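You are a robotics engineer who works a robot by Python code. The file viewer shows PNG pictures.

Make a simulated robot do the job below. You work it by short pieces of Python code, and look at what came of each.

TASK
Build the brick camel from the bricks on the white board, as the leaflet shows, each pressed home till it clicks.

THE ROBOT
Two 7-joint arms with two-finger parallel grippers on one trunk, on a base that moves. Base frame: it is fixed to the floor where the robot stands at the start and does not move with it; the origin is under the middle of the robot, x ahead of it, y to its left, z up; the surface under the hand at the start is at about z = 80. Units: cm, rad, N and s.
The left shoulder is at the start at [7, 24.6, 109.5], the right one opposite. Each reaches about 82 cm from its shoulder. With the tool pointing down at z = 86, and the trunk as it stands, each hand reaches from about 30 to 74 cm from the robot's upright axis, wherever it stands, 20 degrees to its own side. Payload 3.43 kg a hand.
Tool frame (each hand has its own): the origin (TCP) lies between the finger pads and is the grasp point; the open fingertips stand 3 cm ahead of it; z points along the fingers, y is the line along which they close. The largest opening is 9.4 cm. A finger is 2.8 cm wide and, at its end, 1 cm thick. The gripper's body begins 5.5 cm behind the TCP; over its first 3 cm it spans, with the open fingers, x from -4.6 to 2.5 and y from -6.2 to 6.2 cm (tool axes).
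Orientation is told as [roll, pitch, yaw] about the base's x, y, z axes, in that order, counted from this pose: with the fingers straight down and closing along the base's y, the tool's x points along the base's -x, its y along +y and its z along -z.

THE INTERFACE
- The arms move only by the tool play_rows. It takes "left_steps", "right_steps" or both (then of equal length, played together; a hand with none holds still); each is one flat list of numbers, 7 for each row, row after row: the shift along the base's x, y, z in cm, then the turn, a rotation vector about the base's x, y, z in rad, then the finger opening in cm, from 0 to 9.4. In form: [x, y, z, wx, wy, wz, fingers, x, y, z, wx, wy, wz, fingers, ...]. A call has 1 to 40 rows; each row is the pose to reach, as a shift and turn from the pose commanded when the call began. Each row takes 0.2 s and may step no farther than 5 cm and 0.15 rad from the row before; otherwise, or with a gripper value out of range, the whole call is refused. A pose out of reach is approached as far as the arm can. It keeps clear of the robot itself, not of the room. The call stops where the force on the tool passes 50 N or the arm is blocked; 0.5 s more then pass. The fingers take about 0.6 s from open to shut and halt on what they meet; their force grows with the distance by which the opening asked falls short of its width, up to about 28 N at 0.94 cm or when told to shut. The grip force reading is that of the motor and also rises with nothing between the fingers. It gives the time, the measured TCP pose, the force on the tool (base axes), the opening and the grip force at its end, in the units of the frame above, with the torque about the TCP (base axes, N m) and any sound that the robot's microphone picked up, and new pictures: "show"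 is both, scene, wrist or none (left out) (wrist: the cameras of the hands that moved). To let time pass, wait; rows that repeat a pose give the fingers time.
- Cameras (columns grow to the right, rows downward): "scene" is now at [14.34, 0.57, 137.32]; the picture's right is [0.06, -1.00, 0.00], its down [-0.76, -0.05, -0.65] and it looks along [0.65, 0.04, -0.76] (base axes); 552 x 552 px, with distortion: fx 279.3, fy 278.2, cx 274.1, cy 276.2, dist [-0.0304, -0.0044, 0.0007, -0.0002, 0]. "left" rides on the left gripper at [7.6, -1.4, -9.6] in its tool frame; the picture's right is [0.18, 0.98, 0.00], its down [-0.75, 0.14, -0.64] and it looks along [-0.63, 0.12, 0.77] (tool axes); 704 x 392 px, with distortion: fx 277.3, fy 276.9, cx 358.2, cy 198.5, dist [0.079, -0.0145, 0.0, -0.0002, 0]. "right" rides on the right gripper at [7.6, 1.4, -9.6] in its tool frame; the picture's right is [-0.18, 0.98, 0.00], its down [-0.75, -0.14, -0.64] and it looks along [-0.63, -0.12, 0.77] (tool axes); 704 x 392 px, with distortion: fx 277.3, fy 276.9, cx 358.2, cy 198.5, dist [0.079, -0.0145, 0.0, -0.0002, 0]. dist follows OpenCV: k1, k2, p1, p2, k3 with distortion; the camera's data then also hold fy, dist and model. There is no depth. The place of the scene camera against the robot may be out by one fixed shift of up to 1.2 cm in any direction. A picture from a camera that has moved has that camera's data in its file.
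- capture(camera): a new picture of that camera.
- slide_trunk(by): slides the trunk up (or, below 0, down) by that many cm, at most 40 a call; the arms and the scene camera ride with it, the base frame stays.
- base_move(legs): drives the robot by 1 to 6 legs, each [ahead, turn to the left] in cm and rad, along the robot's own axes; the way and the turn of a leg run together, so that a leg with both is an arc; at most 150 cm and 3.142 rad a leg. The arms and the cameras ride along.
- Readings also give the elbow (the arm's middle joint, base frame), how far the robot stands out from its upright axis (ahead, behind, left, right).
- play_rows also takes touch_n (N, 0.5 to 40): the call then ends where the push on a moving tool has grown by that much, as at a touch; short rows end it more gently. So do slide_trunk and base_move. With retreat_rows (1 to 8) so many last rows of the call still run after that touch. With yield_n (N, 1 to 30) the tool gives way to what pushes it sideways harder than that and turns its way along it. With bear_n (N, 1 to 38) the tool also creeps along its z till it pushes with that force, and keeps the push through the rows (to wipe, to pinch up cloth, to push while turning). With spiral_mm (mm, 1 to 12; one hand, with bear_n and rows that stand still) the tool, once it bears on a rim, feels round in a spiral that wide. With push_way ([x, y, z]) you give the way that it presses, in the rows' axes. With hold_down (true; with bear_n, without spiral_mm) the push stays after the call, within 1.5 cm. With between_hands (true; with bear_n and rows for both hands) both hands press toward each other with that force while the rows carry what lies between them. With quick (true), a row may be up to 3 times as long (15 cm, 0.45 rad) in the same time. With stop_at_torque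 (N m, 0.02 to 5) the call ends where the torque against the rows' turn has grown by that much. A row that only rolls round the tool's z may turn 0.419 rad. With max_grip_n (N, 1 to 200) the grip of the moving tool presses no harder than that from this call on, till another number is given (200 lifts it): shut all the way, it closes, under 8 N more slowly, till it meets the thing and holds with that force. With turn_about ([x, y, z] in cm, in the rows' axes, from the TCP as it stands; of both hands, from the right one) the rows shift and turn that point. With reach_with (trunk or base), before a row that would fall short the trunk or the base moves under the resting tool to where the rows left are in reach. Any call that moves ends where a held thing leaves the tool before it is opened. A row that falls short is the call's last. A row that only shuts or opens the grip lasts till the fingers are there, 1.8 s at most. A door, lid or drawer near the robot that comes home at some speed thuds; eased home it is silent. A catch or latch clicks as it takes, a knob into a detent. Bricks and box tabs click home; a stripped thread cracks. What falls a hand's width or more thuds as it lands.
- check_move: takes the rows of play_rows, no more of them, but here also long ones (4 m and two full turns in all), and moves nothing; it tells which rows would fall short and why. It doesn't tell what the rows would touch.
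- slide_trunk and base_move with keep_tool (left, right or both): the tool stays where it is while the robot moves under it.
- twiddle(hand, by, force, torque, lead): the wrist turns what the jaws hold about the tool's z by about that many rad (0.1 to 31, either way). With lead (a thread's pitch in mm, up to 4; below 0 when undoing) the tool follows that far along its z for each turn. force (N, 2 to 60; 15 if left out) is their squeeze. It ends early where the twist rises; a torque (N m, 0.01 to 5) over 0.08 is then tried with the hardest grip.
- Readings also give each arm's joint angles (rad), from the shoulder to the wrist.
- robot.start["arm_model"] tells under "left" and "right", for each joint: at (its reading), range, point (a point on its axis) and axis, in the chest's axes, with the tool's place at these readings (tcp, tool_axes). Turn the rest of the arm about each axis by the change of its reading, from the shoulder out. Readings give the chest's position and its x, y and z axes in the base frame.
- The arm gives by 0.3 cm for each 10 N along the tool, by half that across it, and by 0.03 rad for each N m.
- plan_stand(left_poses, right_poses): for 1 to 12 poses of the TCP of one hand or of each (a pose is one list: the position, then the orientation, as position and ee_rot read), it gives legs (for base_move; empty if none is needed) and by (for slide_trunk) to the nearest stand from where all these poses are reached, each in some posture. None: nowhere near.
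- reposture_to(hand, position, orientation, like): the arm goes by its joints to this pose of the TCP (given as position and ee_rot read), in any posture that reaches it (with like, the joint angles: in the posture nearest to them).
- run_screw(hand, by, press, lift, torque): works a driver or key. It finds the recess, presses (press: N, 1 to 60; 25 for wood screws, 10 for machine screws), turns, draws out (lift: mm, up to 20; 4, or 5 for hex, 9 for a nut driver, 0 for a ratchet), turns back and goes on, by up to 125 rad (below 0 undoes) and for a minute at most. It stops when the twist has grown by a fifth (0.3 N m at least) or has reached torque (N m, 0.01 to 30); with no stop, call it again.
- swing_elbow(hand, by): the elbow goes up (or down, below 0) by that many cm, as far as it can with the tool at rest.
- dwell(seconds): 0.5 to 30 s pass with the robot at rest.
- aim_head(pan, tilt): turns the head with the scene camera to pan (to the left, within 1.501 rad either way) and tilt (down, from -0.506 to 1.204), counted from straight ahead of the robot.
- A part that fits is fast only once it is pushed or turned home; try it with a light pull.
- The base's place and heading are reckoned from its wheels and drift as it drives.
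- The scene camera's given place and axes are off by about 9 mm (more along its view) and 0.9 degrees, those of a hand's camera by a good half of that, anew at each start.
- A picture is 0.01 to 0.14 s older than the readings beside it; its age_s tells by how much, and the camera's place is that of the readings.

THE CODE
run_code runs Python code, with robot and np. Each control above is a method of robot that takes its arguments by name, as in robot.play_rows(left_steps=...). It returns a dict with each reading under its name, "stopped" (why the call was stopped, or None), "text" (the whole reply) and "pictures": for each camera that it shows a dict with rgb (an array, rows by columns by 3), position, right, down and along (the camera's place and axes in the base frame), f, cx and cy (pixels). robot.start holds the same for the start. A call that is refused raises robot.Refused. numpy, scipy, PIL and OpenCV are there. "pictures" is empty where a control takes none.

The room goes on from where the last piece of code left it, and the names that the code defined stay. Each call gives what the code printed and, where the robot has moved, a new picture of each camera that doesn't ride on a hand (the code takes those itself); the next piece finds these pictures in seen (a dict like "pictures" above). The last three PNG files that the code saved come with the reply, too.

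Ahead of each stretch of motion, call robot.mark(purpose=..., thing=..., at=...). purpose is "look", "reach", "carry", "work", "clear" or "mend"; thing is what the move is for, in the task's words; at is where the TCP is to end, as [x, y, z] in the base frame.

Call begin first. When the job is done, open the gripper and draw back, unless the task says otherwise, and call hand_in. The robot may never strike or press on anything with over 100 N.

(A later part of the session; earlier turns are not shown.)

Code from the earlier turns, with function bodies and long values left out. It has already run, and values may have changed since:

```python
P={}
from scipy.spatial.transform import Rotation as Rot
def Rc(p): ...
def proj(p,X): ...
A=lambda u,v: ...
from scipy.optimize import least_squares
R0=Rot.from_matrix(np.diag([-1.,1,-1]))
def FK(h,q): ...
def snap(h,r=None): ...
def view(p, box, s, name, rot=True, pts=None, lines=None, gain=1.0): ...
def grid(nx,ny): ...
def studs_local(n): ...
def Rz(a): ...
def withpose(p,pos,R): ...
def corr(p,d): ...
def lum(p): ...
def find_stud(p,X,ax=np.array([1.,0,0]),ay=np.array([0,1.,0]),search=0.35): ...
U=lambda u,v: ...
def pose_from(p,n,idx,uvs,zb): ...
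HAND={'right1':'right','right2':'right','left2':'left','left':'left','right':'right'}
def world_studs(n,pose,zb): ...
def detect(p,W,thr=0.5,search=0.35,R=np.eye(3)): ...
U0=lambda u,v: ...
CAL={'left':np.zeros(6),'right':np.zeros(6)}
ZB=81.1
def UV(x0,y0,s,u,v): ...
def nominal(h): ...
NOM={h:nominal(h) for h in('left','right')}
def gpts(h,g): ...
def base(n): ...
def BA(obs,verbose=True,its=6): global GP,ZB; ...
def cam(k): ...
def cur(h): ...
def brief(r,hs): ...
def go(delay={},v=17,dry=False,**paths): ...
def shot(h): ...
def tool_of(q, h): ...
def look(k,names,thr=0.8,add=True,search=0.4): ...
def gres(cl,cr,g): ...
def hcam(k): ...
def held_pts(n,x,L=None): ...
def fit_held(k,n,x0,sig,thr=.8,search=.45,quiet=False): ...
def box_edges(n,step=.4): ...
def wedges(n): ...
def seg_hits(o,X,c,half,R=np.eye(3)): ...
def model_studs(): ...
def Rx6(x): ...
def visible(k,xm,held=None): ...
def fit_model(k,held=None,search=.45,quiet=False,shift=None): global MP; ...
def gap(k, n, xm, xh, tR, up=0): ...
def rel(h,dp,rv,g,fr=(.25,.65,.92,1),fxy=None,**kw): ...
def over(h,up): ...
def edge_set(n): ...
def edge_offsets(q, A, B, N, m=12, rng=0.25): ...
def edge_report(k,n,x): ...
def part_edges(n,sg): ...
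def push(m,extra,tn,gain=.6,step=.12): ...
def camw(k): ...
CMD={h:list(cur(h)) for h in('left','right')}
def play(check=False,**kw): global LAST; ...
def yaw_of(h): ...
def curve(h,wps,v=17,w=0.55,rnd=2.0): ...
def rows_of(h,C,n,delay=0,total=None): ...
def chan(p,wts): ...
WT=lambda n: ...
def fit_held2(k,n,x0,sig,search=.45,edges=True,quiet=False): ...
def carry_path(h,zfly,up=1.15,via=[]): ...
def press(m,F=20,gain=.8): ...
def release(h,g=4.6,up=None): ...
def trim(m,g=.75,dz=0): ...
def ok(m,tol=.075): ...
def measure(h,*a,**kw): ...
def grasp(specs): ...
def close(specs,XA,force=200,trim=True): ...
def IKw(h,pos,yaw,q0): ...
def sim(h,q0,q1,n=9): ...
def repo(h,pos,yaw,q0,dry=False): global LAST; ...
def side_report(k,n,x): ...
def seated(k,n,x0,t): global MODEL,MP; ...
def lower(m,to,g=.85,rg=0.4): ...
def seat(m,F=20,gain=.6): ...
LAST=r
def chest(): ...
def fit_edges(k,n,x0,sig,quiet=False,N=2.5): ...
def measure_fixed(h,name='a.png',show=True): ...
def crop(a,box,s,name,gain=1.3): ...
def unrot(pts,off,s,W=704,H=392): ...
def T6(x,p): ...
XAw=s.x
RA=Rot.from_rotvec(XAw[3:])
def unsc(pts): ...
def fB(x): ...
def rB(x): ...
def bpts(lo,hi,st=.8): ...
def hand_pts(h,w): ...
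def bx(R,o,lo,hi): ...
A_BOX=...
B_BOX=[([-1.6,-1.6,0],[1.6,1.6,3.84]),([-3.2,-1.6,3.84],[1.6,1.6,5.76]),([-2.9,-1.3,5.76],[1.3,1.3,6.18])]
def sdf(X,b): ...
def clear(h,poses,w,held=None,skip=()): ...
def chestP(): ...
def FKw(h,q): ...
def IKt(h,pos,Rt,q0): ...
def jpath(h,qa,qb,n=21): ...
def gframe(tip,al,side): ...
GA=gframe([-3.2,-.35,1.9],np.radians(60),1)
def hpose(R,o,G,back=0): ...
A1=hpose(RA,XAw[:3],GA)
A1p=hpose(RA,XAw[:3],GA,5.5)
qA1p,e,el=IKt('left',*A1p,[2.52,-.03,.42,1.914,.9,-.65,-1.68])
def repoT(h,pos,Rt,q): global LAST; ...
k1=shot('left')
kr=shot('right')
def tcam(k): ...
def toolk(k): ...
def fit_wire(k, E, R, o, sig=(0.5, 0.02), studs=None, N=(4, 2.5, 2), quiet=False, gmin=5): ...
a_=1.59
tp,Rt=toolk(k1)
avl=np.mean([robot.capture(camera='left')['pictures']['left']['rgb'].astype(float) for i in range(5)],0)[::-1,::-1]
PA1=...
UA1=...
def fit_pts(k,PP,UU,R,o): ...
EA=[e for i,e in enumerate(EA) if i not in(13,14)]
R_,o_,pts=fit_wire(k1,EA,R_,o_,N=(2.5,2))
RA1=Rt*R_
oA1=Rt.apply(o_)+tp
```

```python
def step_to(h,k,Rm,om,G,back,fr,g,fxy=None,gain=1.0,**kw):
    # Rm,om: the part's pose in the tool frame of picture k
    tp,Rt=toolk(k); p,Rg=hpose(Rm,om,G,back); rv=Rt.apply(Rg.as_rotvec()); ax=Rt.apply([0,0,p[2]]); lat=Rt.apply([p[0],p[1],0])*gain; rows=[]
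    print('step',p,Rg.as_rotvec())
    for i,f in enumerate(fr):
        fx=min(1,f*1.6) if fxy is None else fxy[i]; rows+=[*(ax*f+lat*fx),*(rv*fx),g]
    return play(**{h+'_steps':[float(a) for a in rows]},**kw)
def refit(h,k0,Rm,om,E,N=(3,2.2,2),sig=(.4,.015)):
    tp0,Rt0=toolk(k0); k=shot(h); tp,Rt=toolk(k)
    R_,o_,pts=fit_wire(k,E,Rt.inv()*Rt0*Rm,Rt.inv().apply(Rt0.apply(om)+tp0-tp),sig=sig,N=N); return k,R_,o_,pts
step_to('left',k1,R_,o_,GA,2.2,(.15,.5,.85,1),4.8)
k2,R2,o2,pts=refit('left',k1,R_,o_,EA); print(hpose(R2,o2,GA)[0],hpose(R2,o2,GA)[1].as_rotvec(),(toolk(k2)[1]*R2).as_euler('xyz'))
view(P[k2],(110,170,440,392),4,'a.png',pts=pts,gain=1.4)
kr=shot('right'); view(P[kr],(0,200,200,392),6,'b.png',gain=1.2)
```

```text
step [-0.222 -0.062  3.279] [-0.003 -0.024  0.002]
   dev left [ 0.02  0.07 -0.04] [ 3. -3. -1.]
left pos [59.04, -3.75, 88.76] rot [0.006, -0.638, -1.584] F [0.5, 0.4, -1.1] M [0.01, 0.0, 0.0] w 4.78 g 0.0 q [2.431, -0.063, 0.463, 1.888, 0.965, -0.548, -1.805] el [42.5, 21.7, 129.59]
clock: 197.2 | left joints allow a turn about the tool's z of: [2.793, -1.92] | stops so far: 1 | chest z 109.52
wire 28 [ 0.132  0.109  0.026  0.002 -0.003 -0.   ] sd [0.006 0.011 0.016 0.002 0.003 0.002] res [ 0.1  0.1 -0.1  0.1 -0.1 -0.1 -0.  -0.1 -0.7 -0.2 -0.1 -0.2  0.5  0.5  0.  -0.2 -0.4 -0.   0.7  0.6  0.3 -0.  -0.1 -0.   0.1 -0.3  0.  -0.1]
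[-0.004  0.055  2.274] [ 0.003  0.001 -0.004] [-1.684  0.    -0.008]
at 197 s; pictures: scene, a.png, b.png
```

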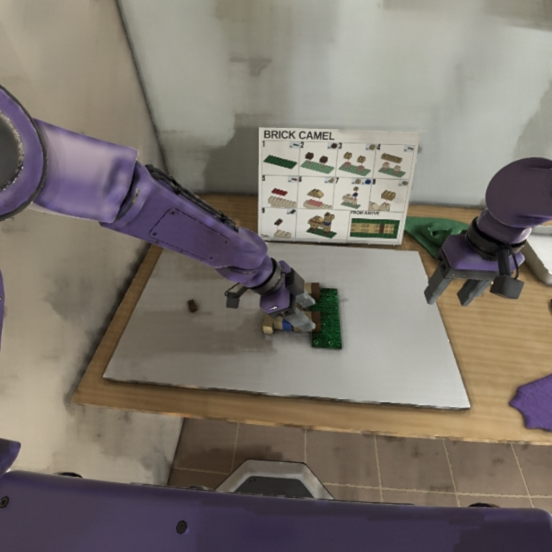

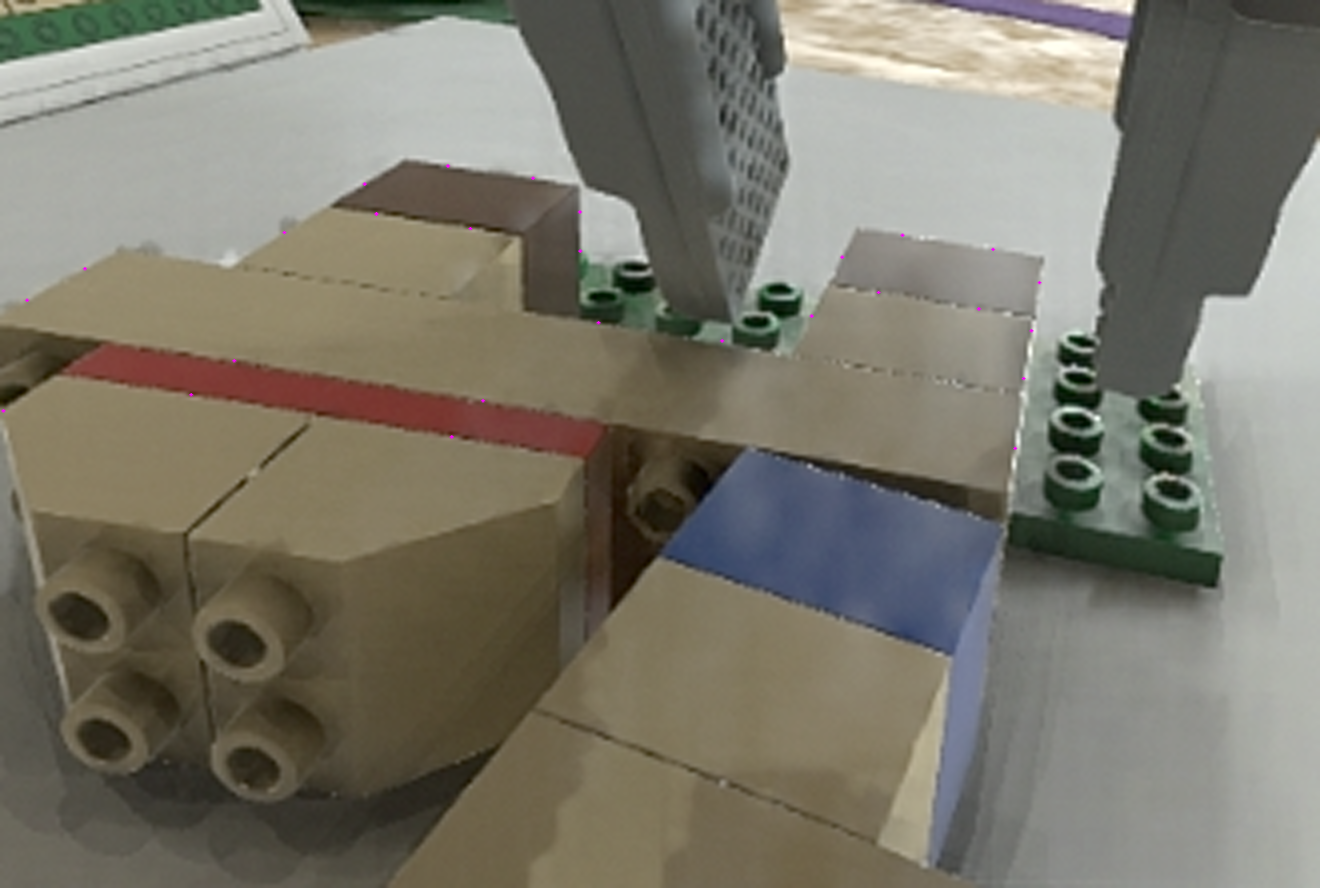

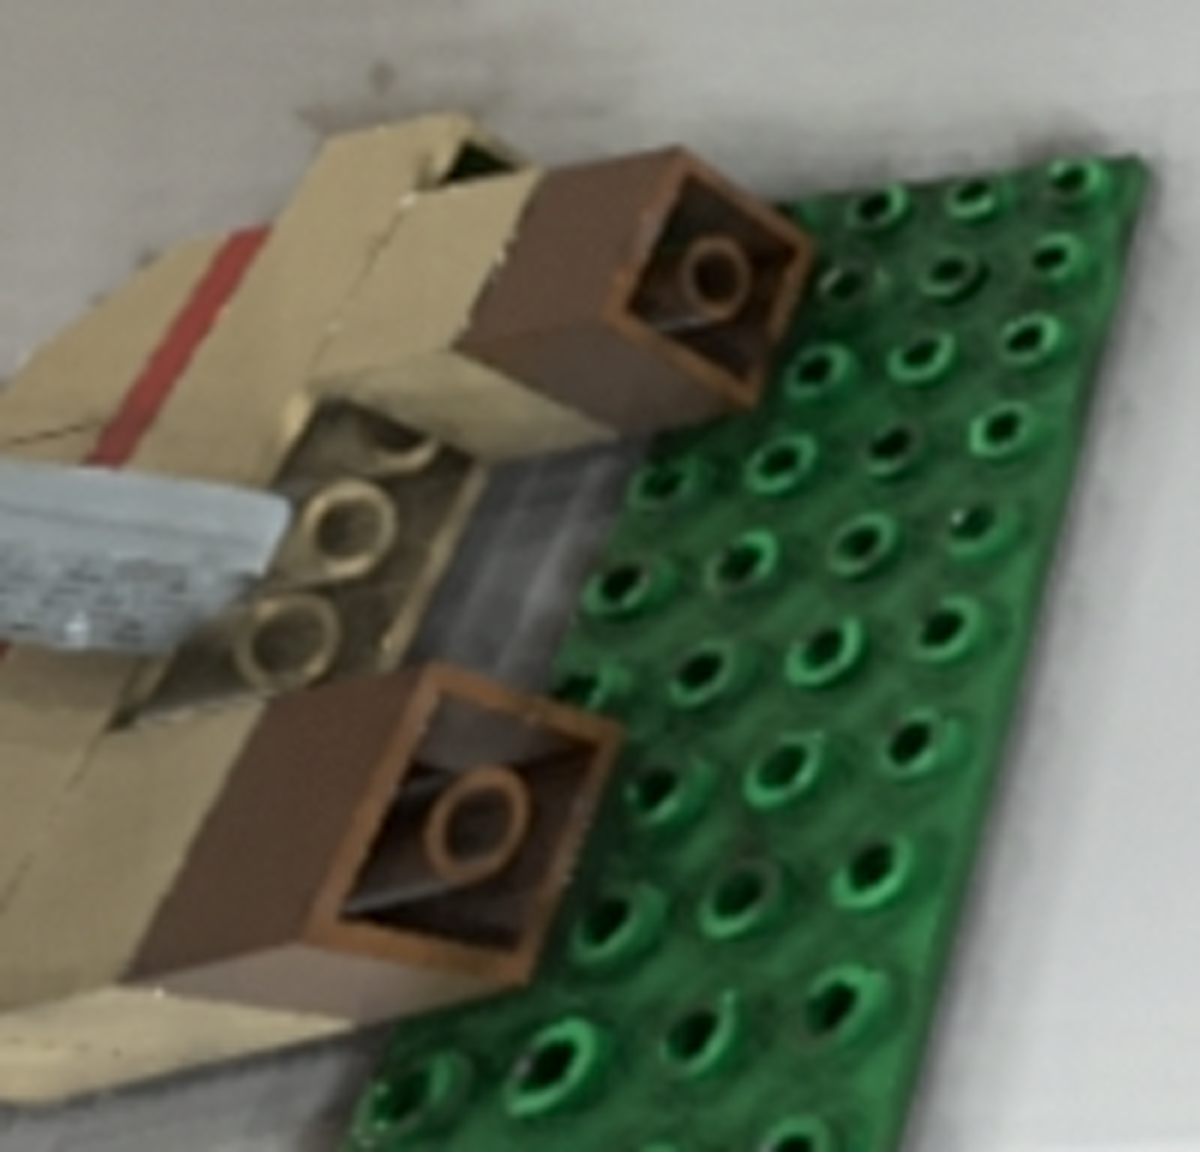

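```python
GA=gframe([-3.2,.08,1.65],np.radians(60),1)
r=step_to('left',k2,R2,o2,GA,0,(.15,.4,.65,.88,1),4.8,touch_n=4)
k3,R3,o3,pts=refit('left',k2,R2,o2,EA); print(hpose(R3,o3,GA)[0],hpose(R3,o3,GA)[1].as_rotvec())
p=hpose(R3,o3,GA)[0]
if np.abs(p).max()<.3 and not r['stopped']:
    play(left_steps=[0,0,0,0,0,0,3.9,0,0,0,0,0,0,1.5],max_grip_n=20)
    k3,R3,o3,pts=refit('left',k3,R3,o3,EA); print(hpose(R3,o3,GA)[0],hpose(R3,o3,GA)[1].as_rotvec())
view(P[k3],(90,150,440,392),4,'a.png',pts=pts,gain=1.4)
kr=shot('right'); view(P[kr],(0,200,200,392),6,'b.png',gain=1.2)
```

```text
step [-0.005  0.053  2.772] [ 0.003  0.001 -0.004]
   dev left [0.06 0.01 0.02] [-2.  0.  0.]
left pos [59.14, -5.45, 86.59] rot [-0.003, -0.641, -1.576] F [-0.4, -0.2, -0.5] M [-0.01, 0.01, -0.01] w 4.78 g 0.1 q [2.351, -0.11, 0.475, 1.833, 0.995, -0.513, -1.84] el [43.77, 20.1, 127.81]
clock: 198.8 | left joints allow a turn about the tool's z of: [2.793, -1.571] | stops so far: 1 | chest z 109.6
wire 27 [-0.052 -0.1   -0.024  0.    -0.    -0.004] sd [0.005 0.009 0.017 0.002 0.003 0.002] res [ 0.   0.1  0.   0.1  0.1 -0.1 -0.  -0.1 -0.7 -0.2 -0.3 -0.3  0.6  0.7 -0.2 -0.1 -0.1  0.  -0.9  1.3  0.2 -0.  -0.2 -0.1 -0.1  0.3  0.3]
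[-0.01  -0.019 -0.13 ] [-0.005  0.001  0.003]
   dev left [ 0.06  0.03 -0.  ] [0. 0. 3.]
left pos [59.15, -5.43, 86.57] rot [-0.003, -0.639, -1.573] F [0.0, 0.1, 0.9] M [0.0, 0.0, 0.01] w 3.45 g 16.6 q [2.351, -0.11, 0.475, 1.831, 0.995, -0.513, -1.84] el [43.72, 20.11, 127.89]
clock: 200.2 | left joints allow a turn about the tool's z of: [2.793, -1.571] | stops so far: 1 | chest z 109.6
wire 27 [ 0.089  0.016  0.017 -0.005 -0.01  -0.002] sd [0.011 0.014 0.027 0.002 0.005 0.002] res [-0.6 -0.2  0.1  0.   0.   0.  -0.1 -0.1  0.4 -0.4 -0.2 -0.5  0.6  0.6 -0.7 -0.9 -1.2  0.2  0.5  0.6  0.5  0.1 -0.1 -0.3 -0.2  0.4  0.3]
[-0.054  0.056 -0.103] [-0.011 -0.004 -0.005]
at 200 s; pictures: scene, a.png, b.png
```

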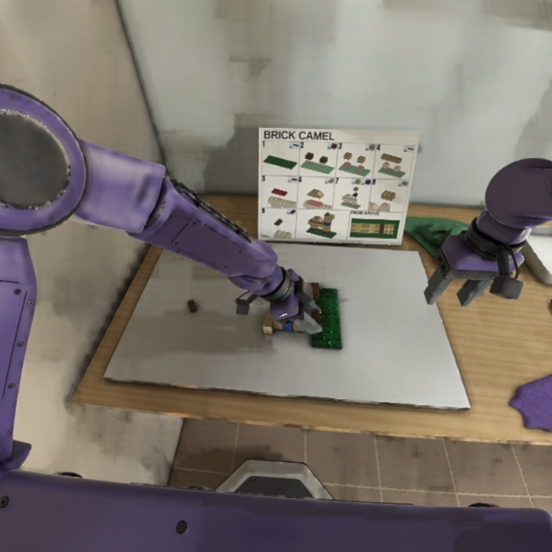

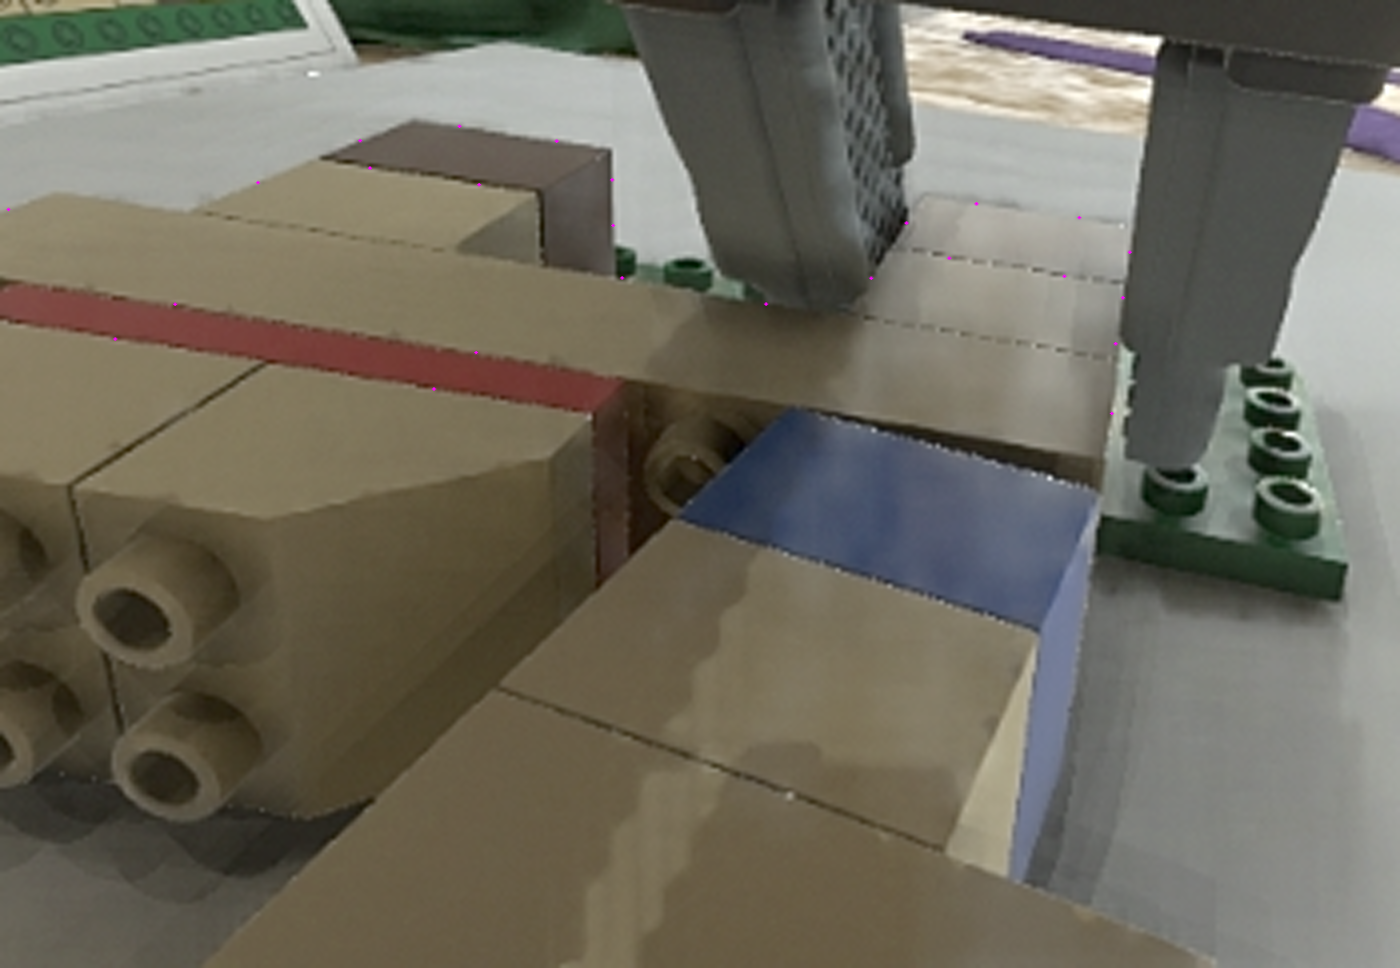

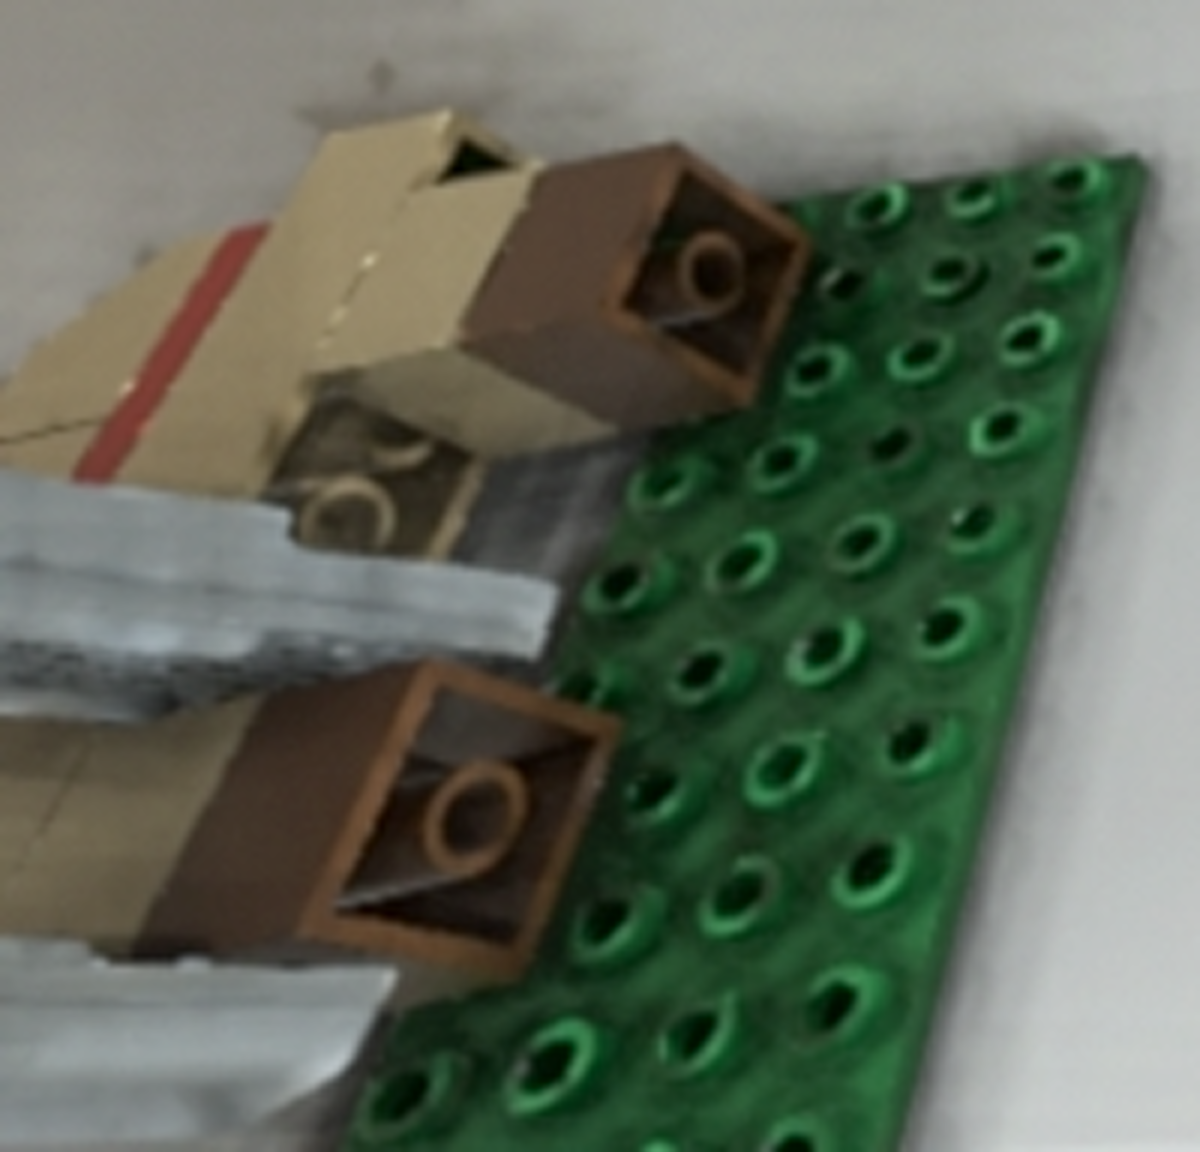

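```python
r=robot.dwell(seconds=.5); LAST=r; brief(r,['left'])
k3,R3,o3,pts=refit('left',k3,R3,o3,EA); print(hpose(R3,o3,GA)[0],hpose(R3,o3,GA)[1].as_rotvec())
view(P[k3],(90,150,440,392),4,'a.png',pts=pts,gain=1.4)
kr=shot('right'); view(P[kr],(0,200,200,392),6,'b.png',gain=1.2)
```

```text
left pos [59.15, -5.43, 86.57] rot [-0.003, -0.639, -1.573] F [-1.0, -0.1, 0.2] M [0.02, -0.01, 0.04] w 3.45 g 16.9 q [2.351, -0.11, 0.475, 1.831, 0.995, -0.513, -1.84] el [43.72, 20.11, 127.89]
clock: 200.7 | stops so far: 1 | chest z 109.6
wire 27 [-0.014 -0.011  0.018  0.001  0.002  0.001] sd [0.007 0.012 0.022 0.002 0.004 0.002] res [-0.2 -0.2  0.1  0.1 -0.  -0.  -0.1 -0.1  0.3 -0.5 -0.2 -0.4  0.6  0.6 -1.  -1.1  0.2 -0.1  0.2  0.4  0.5  0.1 -0.1 -0.5 -0.1  0.3  0.2]
[-0.037  0.042 -0.127] [-0.01  -0.003 -0.004]
at 201 s; pictures: scene, a.png, b.png
```

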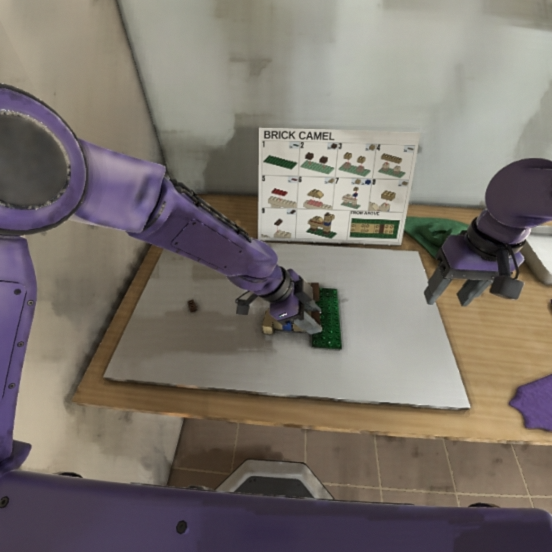

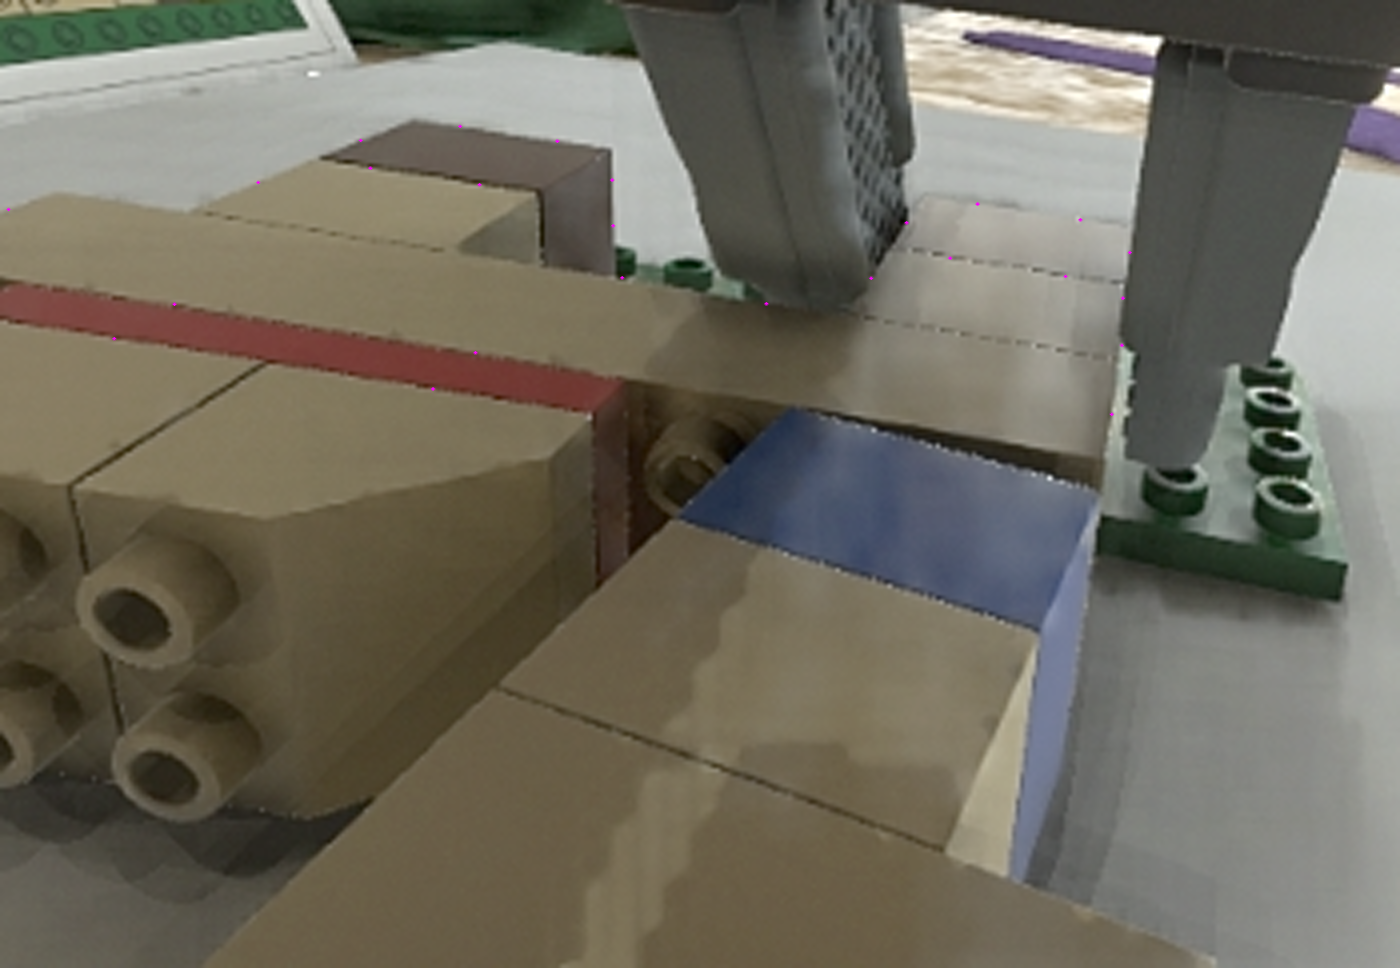

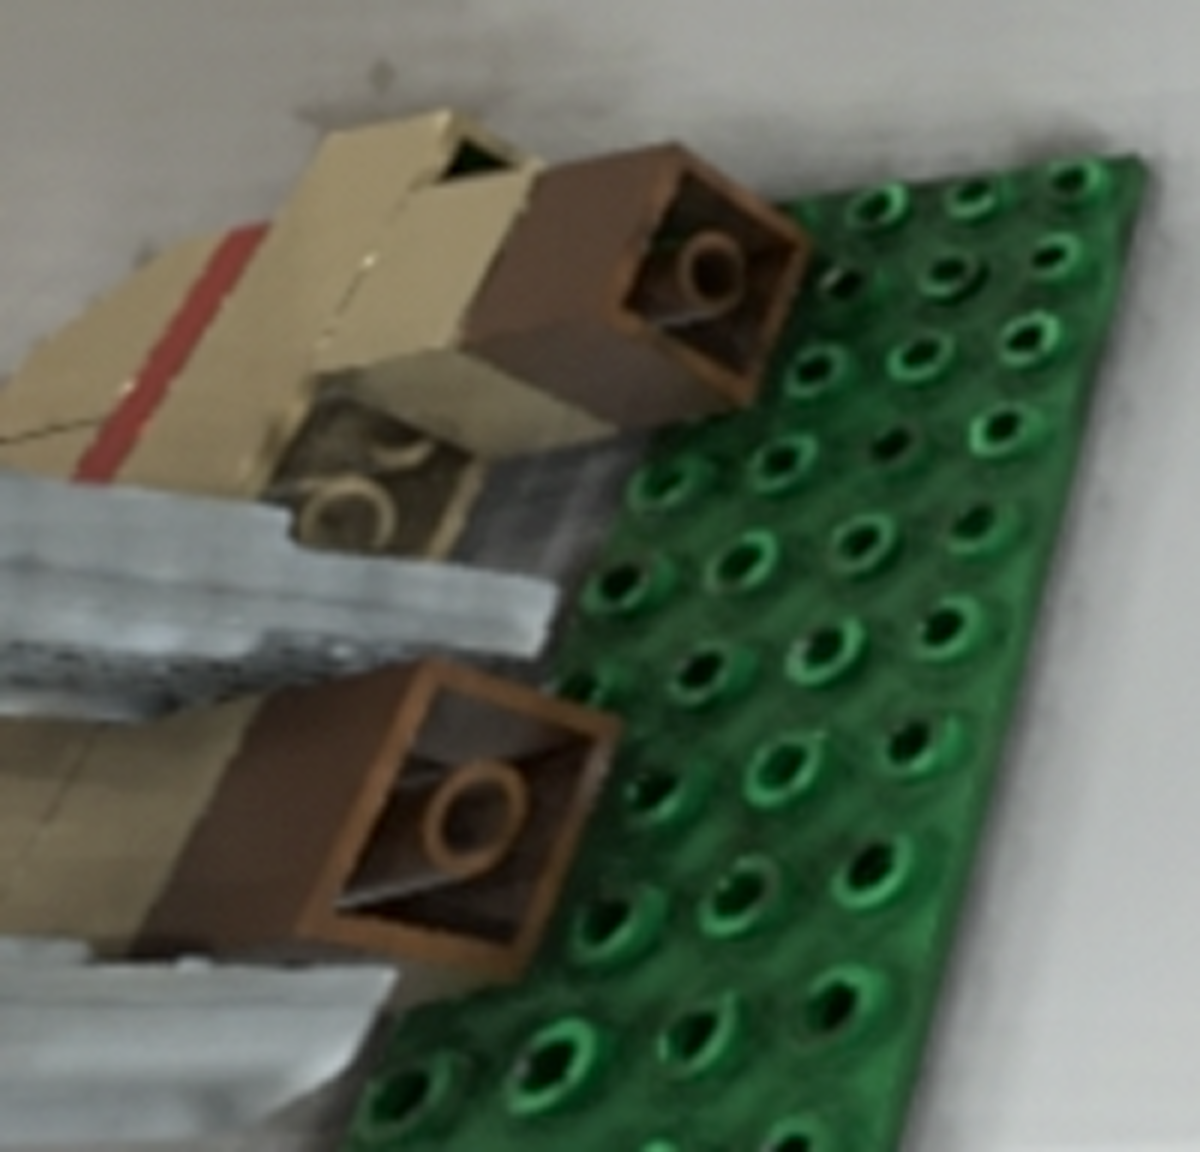

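```python
robot.mark(purpose='mend',thing='fallen camel body',at=[float(a) for a in cur('left')[0]+[0,-1,3]])
r=play(left_steps=[float(a) for a in [0,-.12,.06,0,0,0,1.5, 0,-.4,.14,0,0,0,1.5, 0,-.7,.25,0,0,0,1.5, 0,-.9,.7,0,0,0,1.5, 0,-1,1.6,0,0,0,1.5, 0,-1,2.5,0,0,0,1.5, 0,-1,3,0,0,0,1.5]])
k4=shot('left'); R4,o4,pts=fit_wire(k4,EA,R3,o3,sig=(.4,.03),N=(3,2.2,2)); print(hpose(R4,o4,GA)[0],hpose(R4,o4,GA)[1].as_rotvec())
view(P[k4],(60,150,460,392),3.5,'a.png',pts=pts,gain=1.4)
kr=shot('right'); view(P[kr],(0,150,260,392),5,'b.png',gain=1.2)
```

```text
dev left [-0.14 -0.24  0.06] [-1.  4. -4.]
left pos [58.97, -6.69, 89.63] rot [-0.008, -0.64, -1.576] F [0.3, 0.3, -0.7] M [-0.02, 0.03, 0.01] w 3.45 g 17.0 q [2.438, -0.131, 0.494, 1.834, 0.983, -0.571, -1.726] el [42.13, 19.24, 129.61]
clock: 202.6 | left joints allow a turn about the tool's z of: [2.967, -1.047] | stops so far: 1 | chest z 109.6
wire 26 [-0.005  0.005 -0.012 -0.002 -0.003 -0.001] sd [0.007 0.013 0.024 0.002 0.004 0.002] res [-1.6  0.1  0.1 -0.  -0.1 -0.1 -0.1  0.   0.  -0.3 -0.5  0.7  0.7 -1.  -1.2  0.1 -0.   0.2  0.3  0.5  0.2 -0.3 -0.1 -0.1  0.2  0.3]
[-0.054  0.037 -0.106] [-0.012 -0.005 -0.006]
at 203 s; pictures: scene, a.png, b.png
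```

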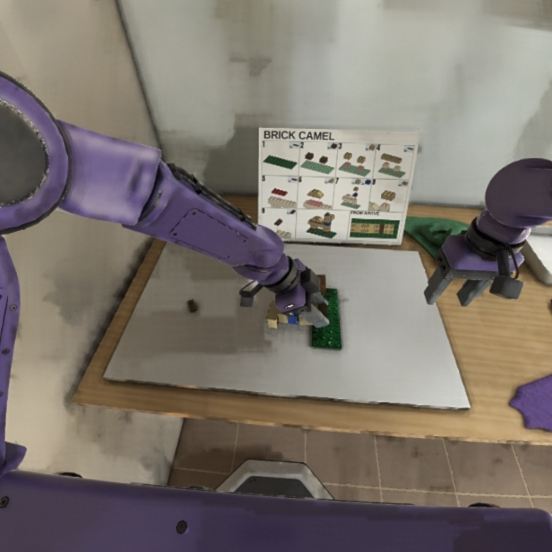

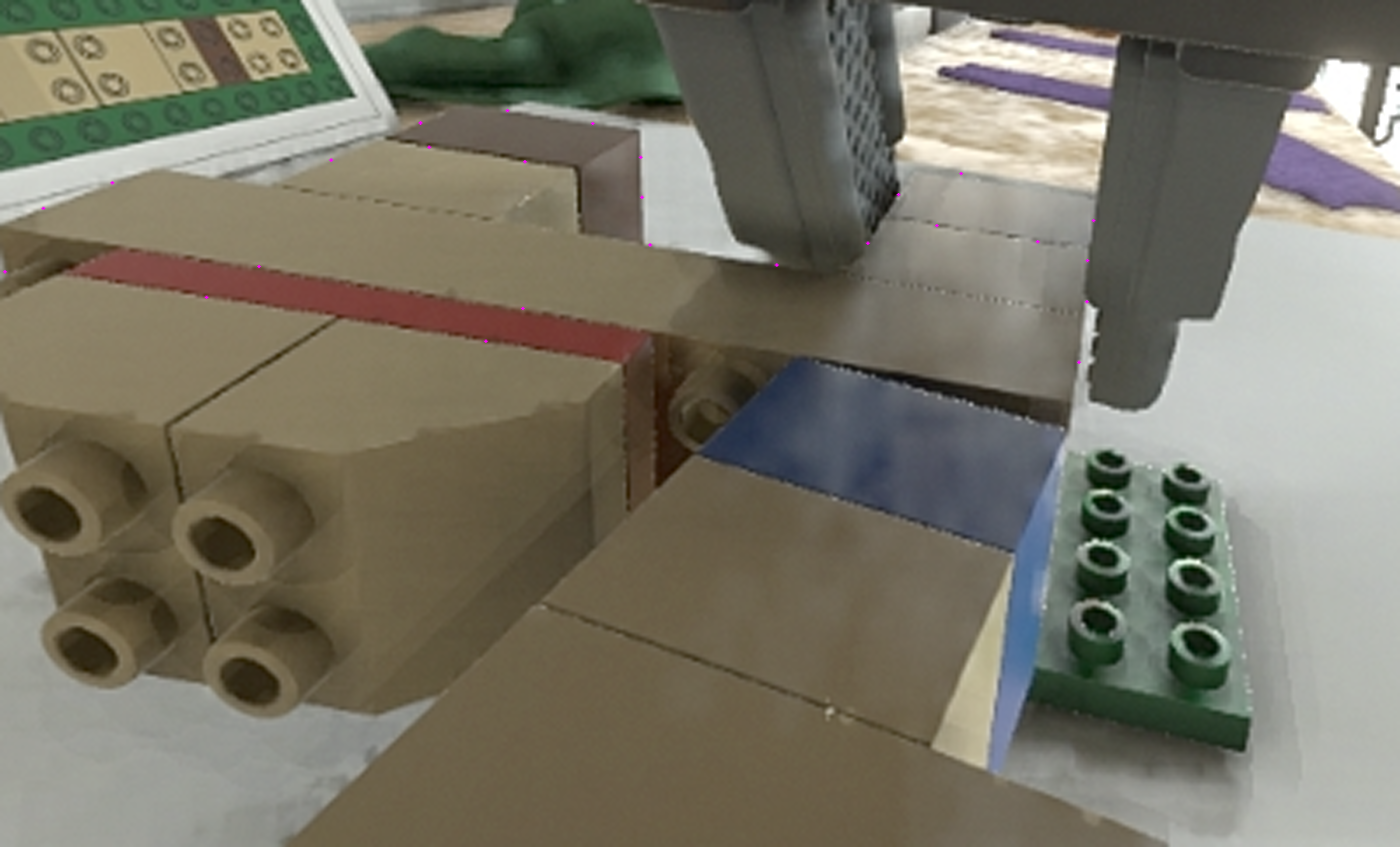

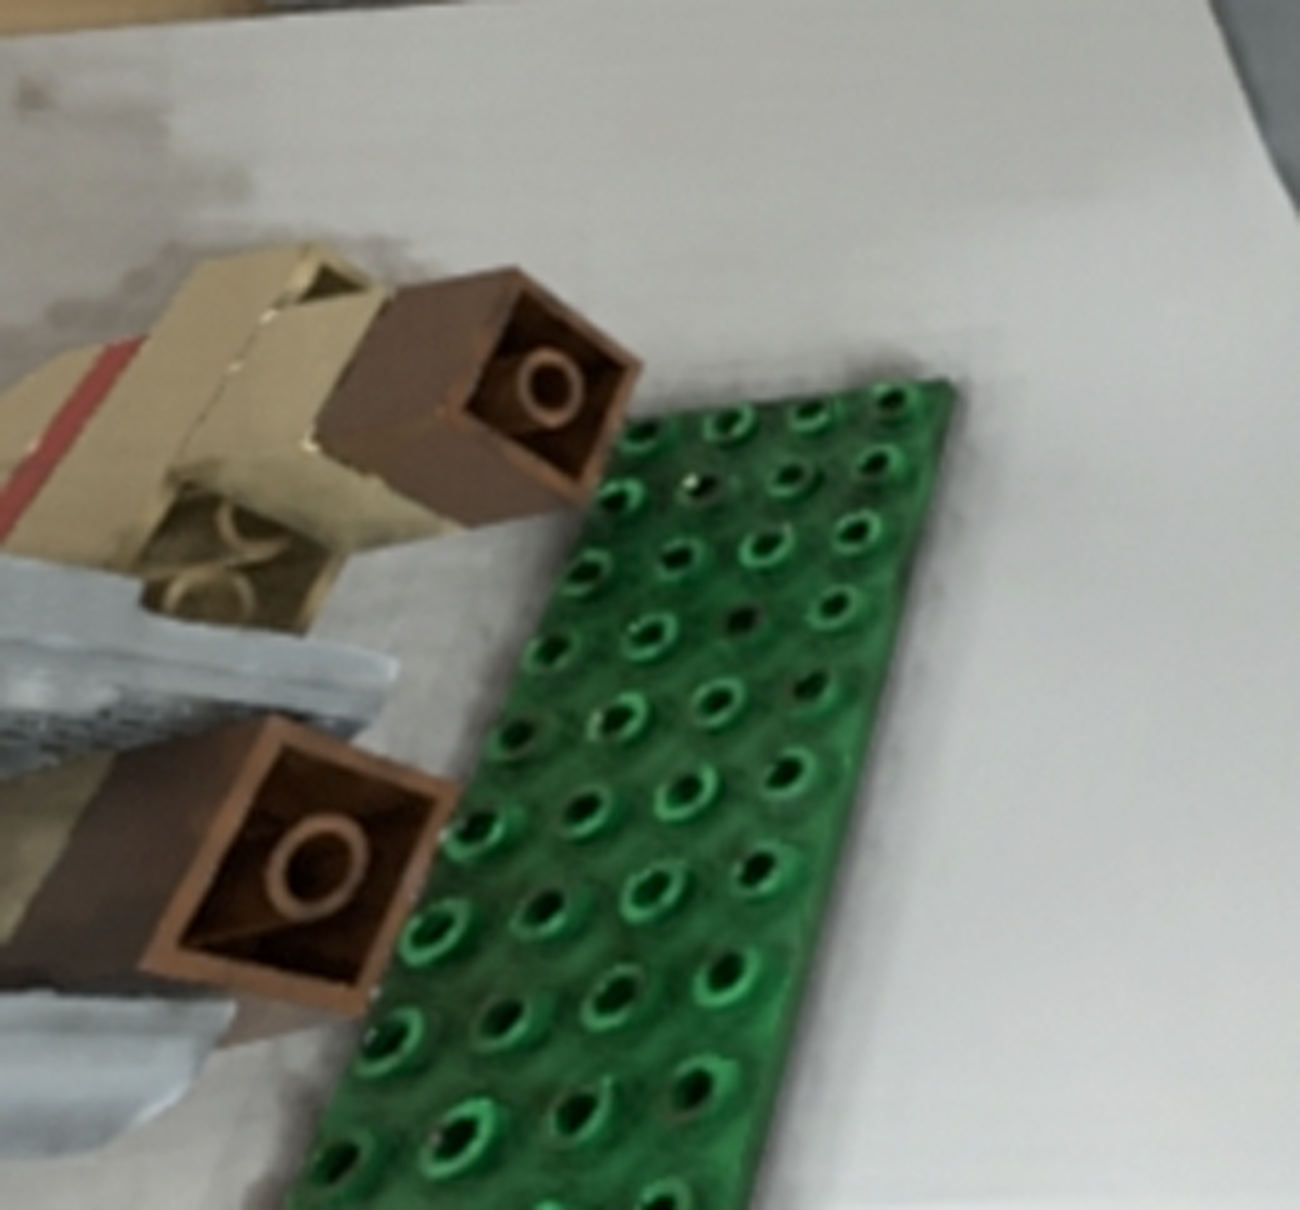

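```python
tp,Rt=toolk(k4); Rm0=Rt*R4; om0=Rt.apply(o4)+tp; print(Rm0.as_euler('xyz'),om0)
INH=(R4,o4)
cleg=np.array([-3.2,0,2.56])
def tool_from_model(Rm,om,inh): Rt=Rm*inh[0].inv(); return om-Rt.apply(inh[1]),Rt
g4=np.array([62.12,-9.8,-.015]); Rf=Rot.from_euler('z',g4[2]+np.pi); of=np.array([g4[0],g4[1],ZB+1.7])
c0=Rm0.apply(cleg)+om0; c1=Rf.apply(cleg)+of; e0=Rm0.as_euler('xyz')
def right_path(n):
    a=min(4/n,.5); u=(np.arange(400)+.5)/400; sp=np.sin(np.minimum(1,np.minimum(u,1-u)/a)*np.pi/2)**1.3; S=np.r_[0,np.cumsum(sp)]/sp.sum(); out=[]
    for i in range(n+1):
        s=np.interp(i/n,np.linspace(0,1,401),S)
        Rm=Rot.from_euler('xyz',[e0[0]*(1-s),e0[1]*(1-s),e0[2]+(g4[2]+np.pi-e0[2])*s]); c=c0+(c1-c0)*s+[0,0,1.6*np.sin(np.pi*s**1.4)]
        out.append(tool_from_model(Rm,c-Rm.apply(cleg),INH))
    return out
def rows_from(poses,g):
    p0,R0_=poses[0]; rows=[]; prev=np.zeros(3)
    for p,R in poses[1:]:
        rv=(R*R0_.inv()).as_rotvec(); n=np.linalg.norm(rv)
        if n>1:
            alt=rv*(1-2*np.pi/n)
            if np.linalg.norm(alt-prev)<np.linalg.norm(rv-prev): rv=alt
        prev=rv; rows+=[*(p-p0),*rv,g]
    return [float(a) for a in rows]
PP=right_path(36); rows=rows_from(PP,1.5)
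print(max((a[1]*b[1].inv()).magnitude() for a,b in zip(PP,PP[1:])),PP[0][0],PP[-1][0],rows[-7:])
q=np.array(LAST['left_joint angles'])
for i,(p,R) in enumerate(PP):
    q,e,el=IKt('left',p,R,q)
    if i%4==0: print(i,p.round(1),q.round(2),round(e,3),el.round(1))
RBA=Rot.from_euler('y',.15); heldAB=R4.apply(np.concatenate([bpts(*b_,.6) for b_ in A_BOX]+[RBA.apply(bpts(*b_,.6))+[-3.2,0,6.65] for b_ in B_BOX]))+o4
clear('left',PP,3.45,heldAB,skip=('A','B'))
print(robot.check_move(left_steps=rows)['text'])
```

```text
[-1.693 -0.001  0.004] [ 62.47  -10.105  87.442]
0.10872482360363896 [59.214 -6.587 89.598] [65.396 -7.276 86.405] [6.182273217738192, -0.6894536848888944, -3.1926677727229844, 0.011142409134424868, 2.343599430105419, 2.0743387195326823, 1.5]
0 [59.2 -6.6 89.6] [ 2.43 -0.14  0.49  1.81  0.98 -0.58 -1.71] 0.0 [ 41.8  19.4 129.5]
4 [59.5 -7.1 89.7] [ 2.56 -0.31  0.47  1.83  1.03 -0.52 -1.46] 0.0 [ 38.5  14.7 130.8]
8 [60.3 -7.9 90. ] [ 2.56 -0.35  0.57  1.72  0.25 -0.53 -0.28] 0.0 [ 38.1  13.2 130.4]
12 [61.5 -8.6 90.3] [ 2.41 -0.35  0.63  1.48 -0.02 -0.92  0.52] 0.0 [ 40.8  13.1 127.8]
16 [62.8 -8.8 90.3] [ 2.21 -0.35  0.64  1.19  0.08 -1.32  0.98] 0.0 [ 43.9  13.1 123.7]
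20 [64.1 -8.6 90.2] [ 2.05 -0.34  0.61  0.96  0.3  -1.57  1.32] 0.0 [ 46.1  13.6 119.8]
24 [65.  -8.2 89.6] [ 1.96 -0.24  0.6   0.92  0.46 -1.58  1.55] 0.0 [ 47.8  16.1 118. ]
28 [65.5 -7.6 88.6] [ 1.96 -0.09  0.61  1.11  0.56 -1.31  1.59] 0.0 [ 48.7  20.5 118.3]
32 [65.5 -7.3 87.3] [ 1.95  0.11  0.66  1.39  0.66 -0.87  1.42] 0.0 [ 49.   26.1 118.3]
36 [65.4 -7.3 86.4] [ 1.88  0.26  0.76  1.55  0.73 -0.56  1.2 ] 0.0 [ 49.   30.3 116.1]
   clearance {('fingers', 'plate'): (1.05, 36), ('held', 'board'): (2.34, 36), ('held', 'plate'): (1.28, 36), ('fingers', 'board'): (2.11, 36), ('body', 'board'): (3.44, 36)} of 37
every row is in reach
at 203 s; pictures: scene
```

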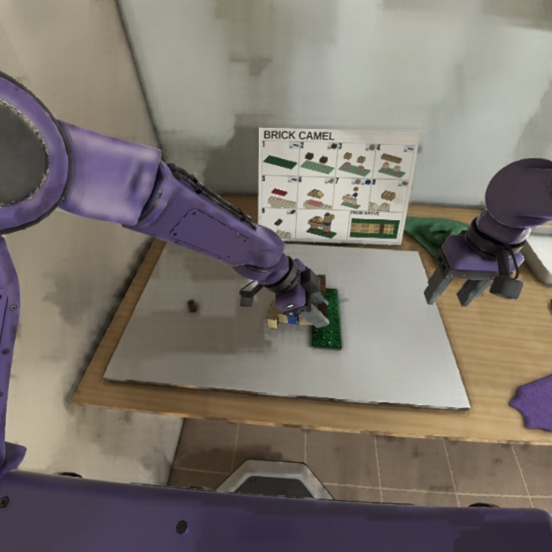

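```python
def right_path(n):
    a=min(4/n,.5); u=(np.arange(400)+.5)/400; sp=np.sin(np.minimum(1,np.minimum(u,1-u)/a)*np.pi/2)**1.3; S=np.r_[0,np.cumsum(sp)]/sp.sum(); out=[]
    for i in range(n+1):
        s=np.interp(i/n,np.linspace(0,1,401),S)
        Rm=Rot.from_euler('xyz',[e0[0]*(1-s),e0[1]*(1-s),e0[2]+(g4[2]+np.pi-e0[2])*s]); c=c0+(c1-c0)*s+[0,0,1.7*np.sin(np.pi*s**1.4)]+np.array([-3,3,0])*np.sin(np.pi*s)
        out.append(tool_from_model(Rm,c-Rm.apply(cleg),INH))
    return out
PP=right_path(36); rows=rows_from(PP,1.5); cl_=clear('left',PP,3.45,heldAB,skip=('A','B')); assert min(v[0] for v in cl_.values())>1
robot.mark(purpose='mend',thing='fallen camel',at=[float(a) for a in PP[-1][0]])
r=play(check=True,left_steps=rows); print(r['stands out'])
k5=shot('left'); view(P[k5],(0,100,704,392),2,'a.png',gain=1.3)
kr=shot('right'); view(P[kr],(0,100,300,392),4,'b.png',gain=1.2)
```

```text
clearance {('fingers', 'plate'): (1.05, 36), ('held', 'board'): (2.34, 36), ('held', 'plate'): (1.28, 36), ('fingers', 'board'): (2.11, 36), ('body', 'board'): (3.44, 36)} of 37
   dev left [0.04 0.08 0.02] [-1. -3. -4.]
left pos [65.29, -7.12, 86.41] rot [-0.029, 1.054, 1.533] F [-0.2, -0.7, -0.4] M [0.01, -0.03, -0.04] w 3.43 g 16.5 q [1.806, 0.339, 0.864, 1.571, 0.471, -0.515, 1.337] el [49.15, 32.06, 114.28]
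clock: 212.0 | left joints allow a turn about the tool's z of: [5.585, -1.92] | stops so far: 1 | chest z 109.65
[56.2, 27.2, 39.8, 46.9]
at 212 s; pictures: scene, a.png, b.png
```

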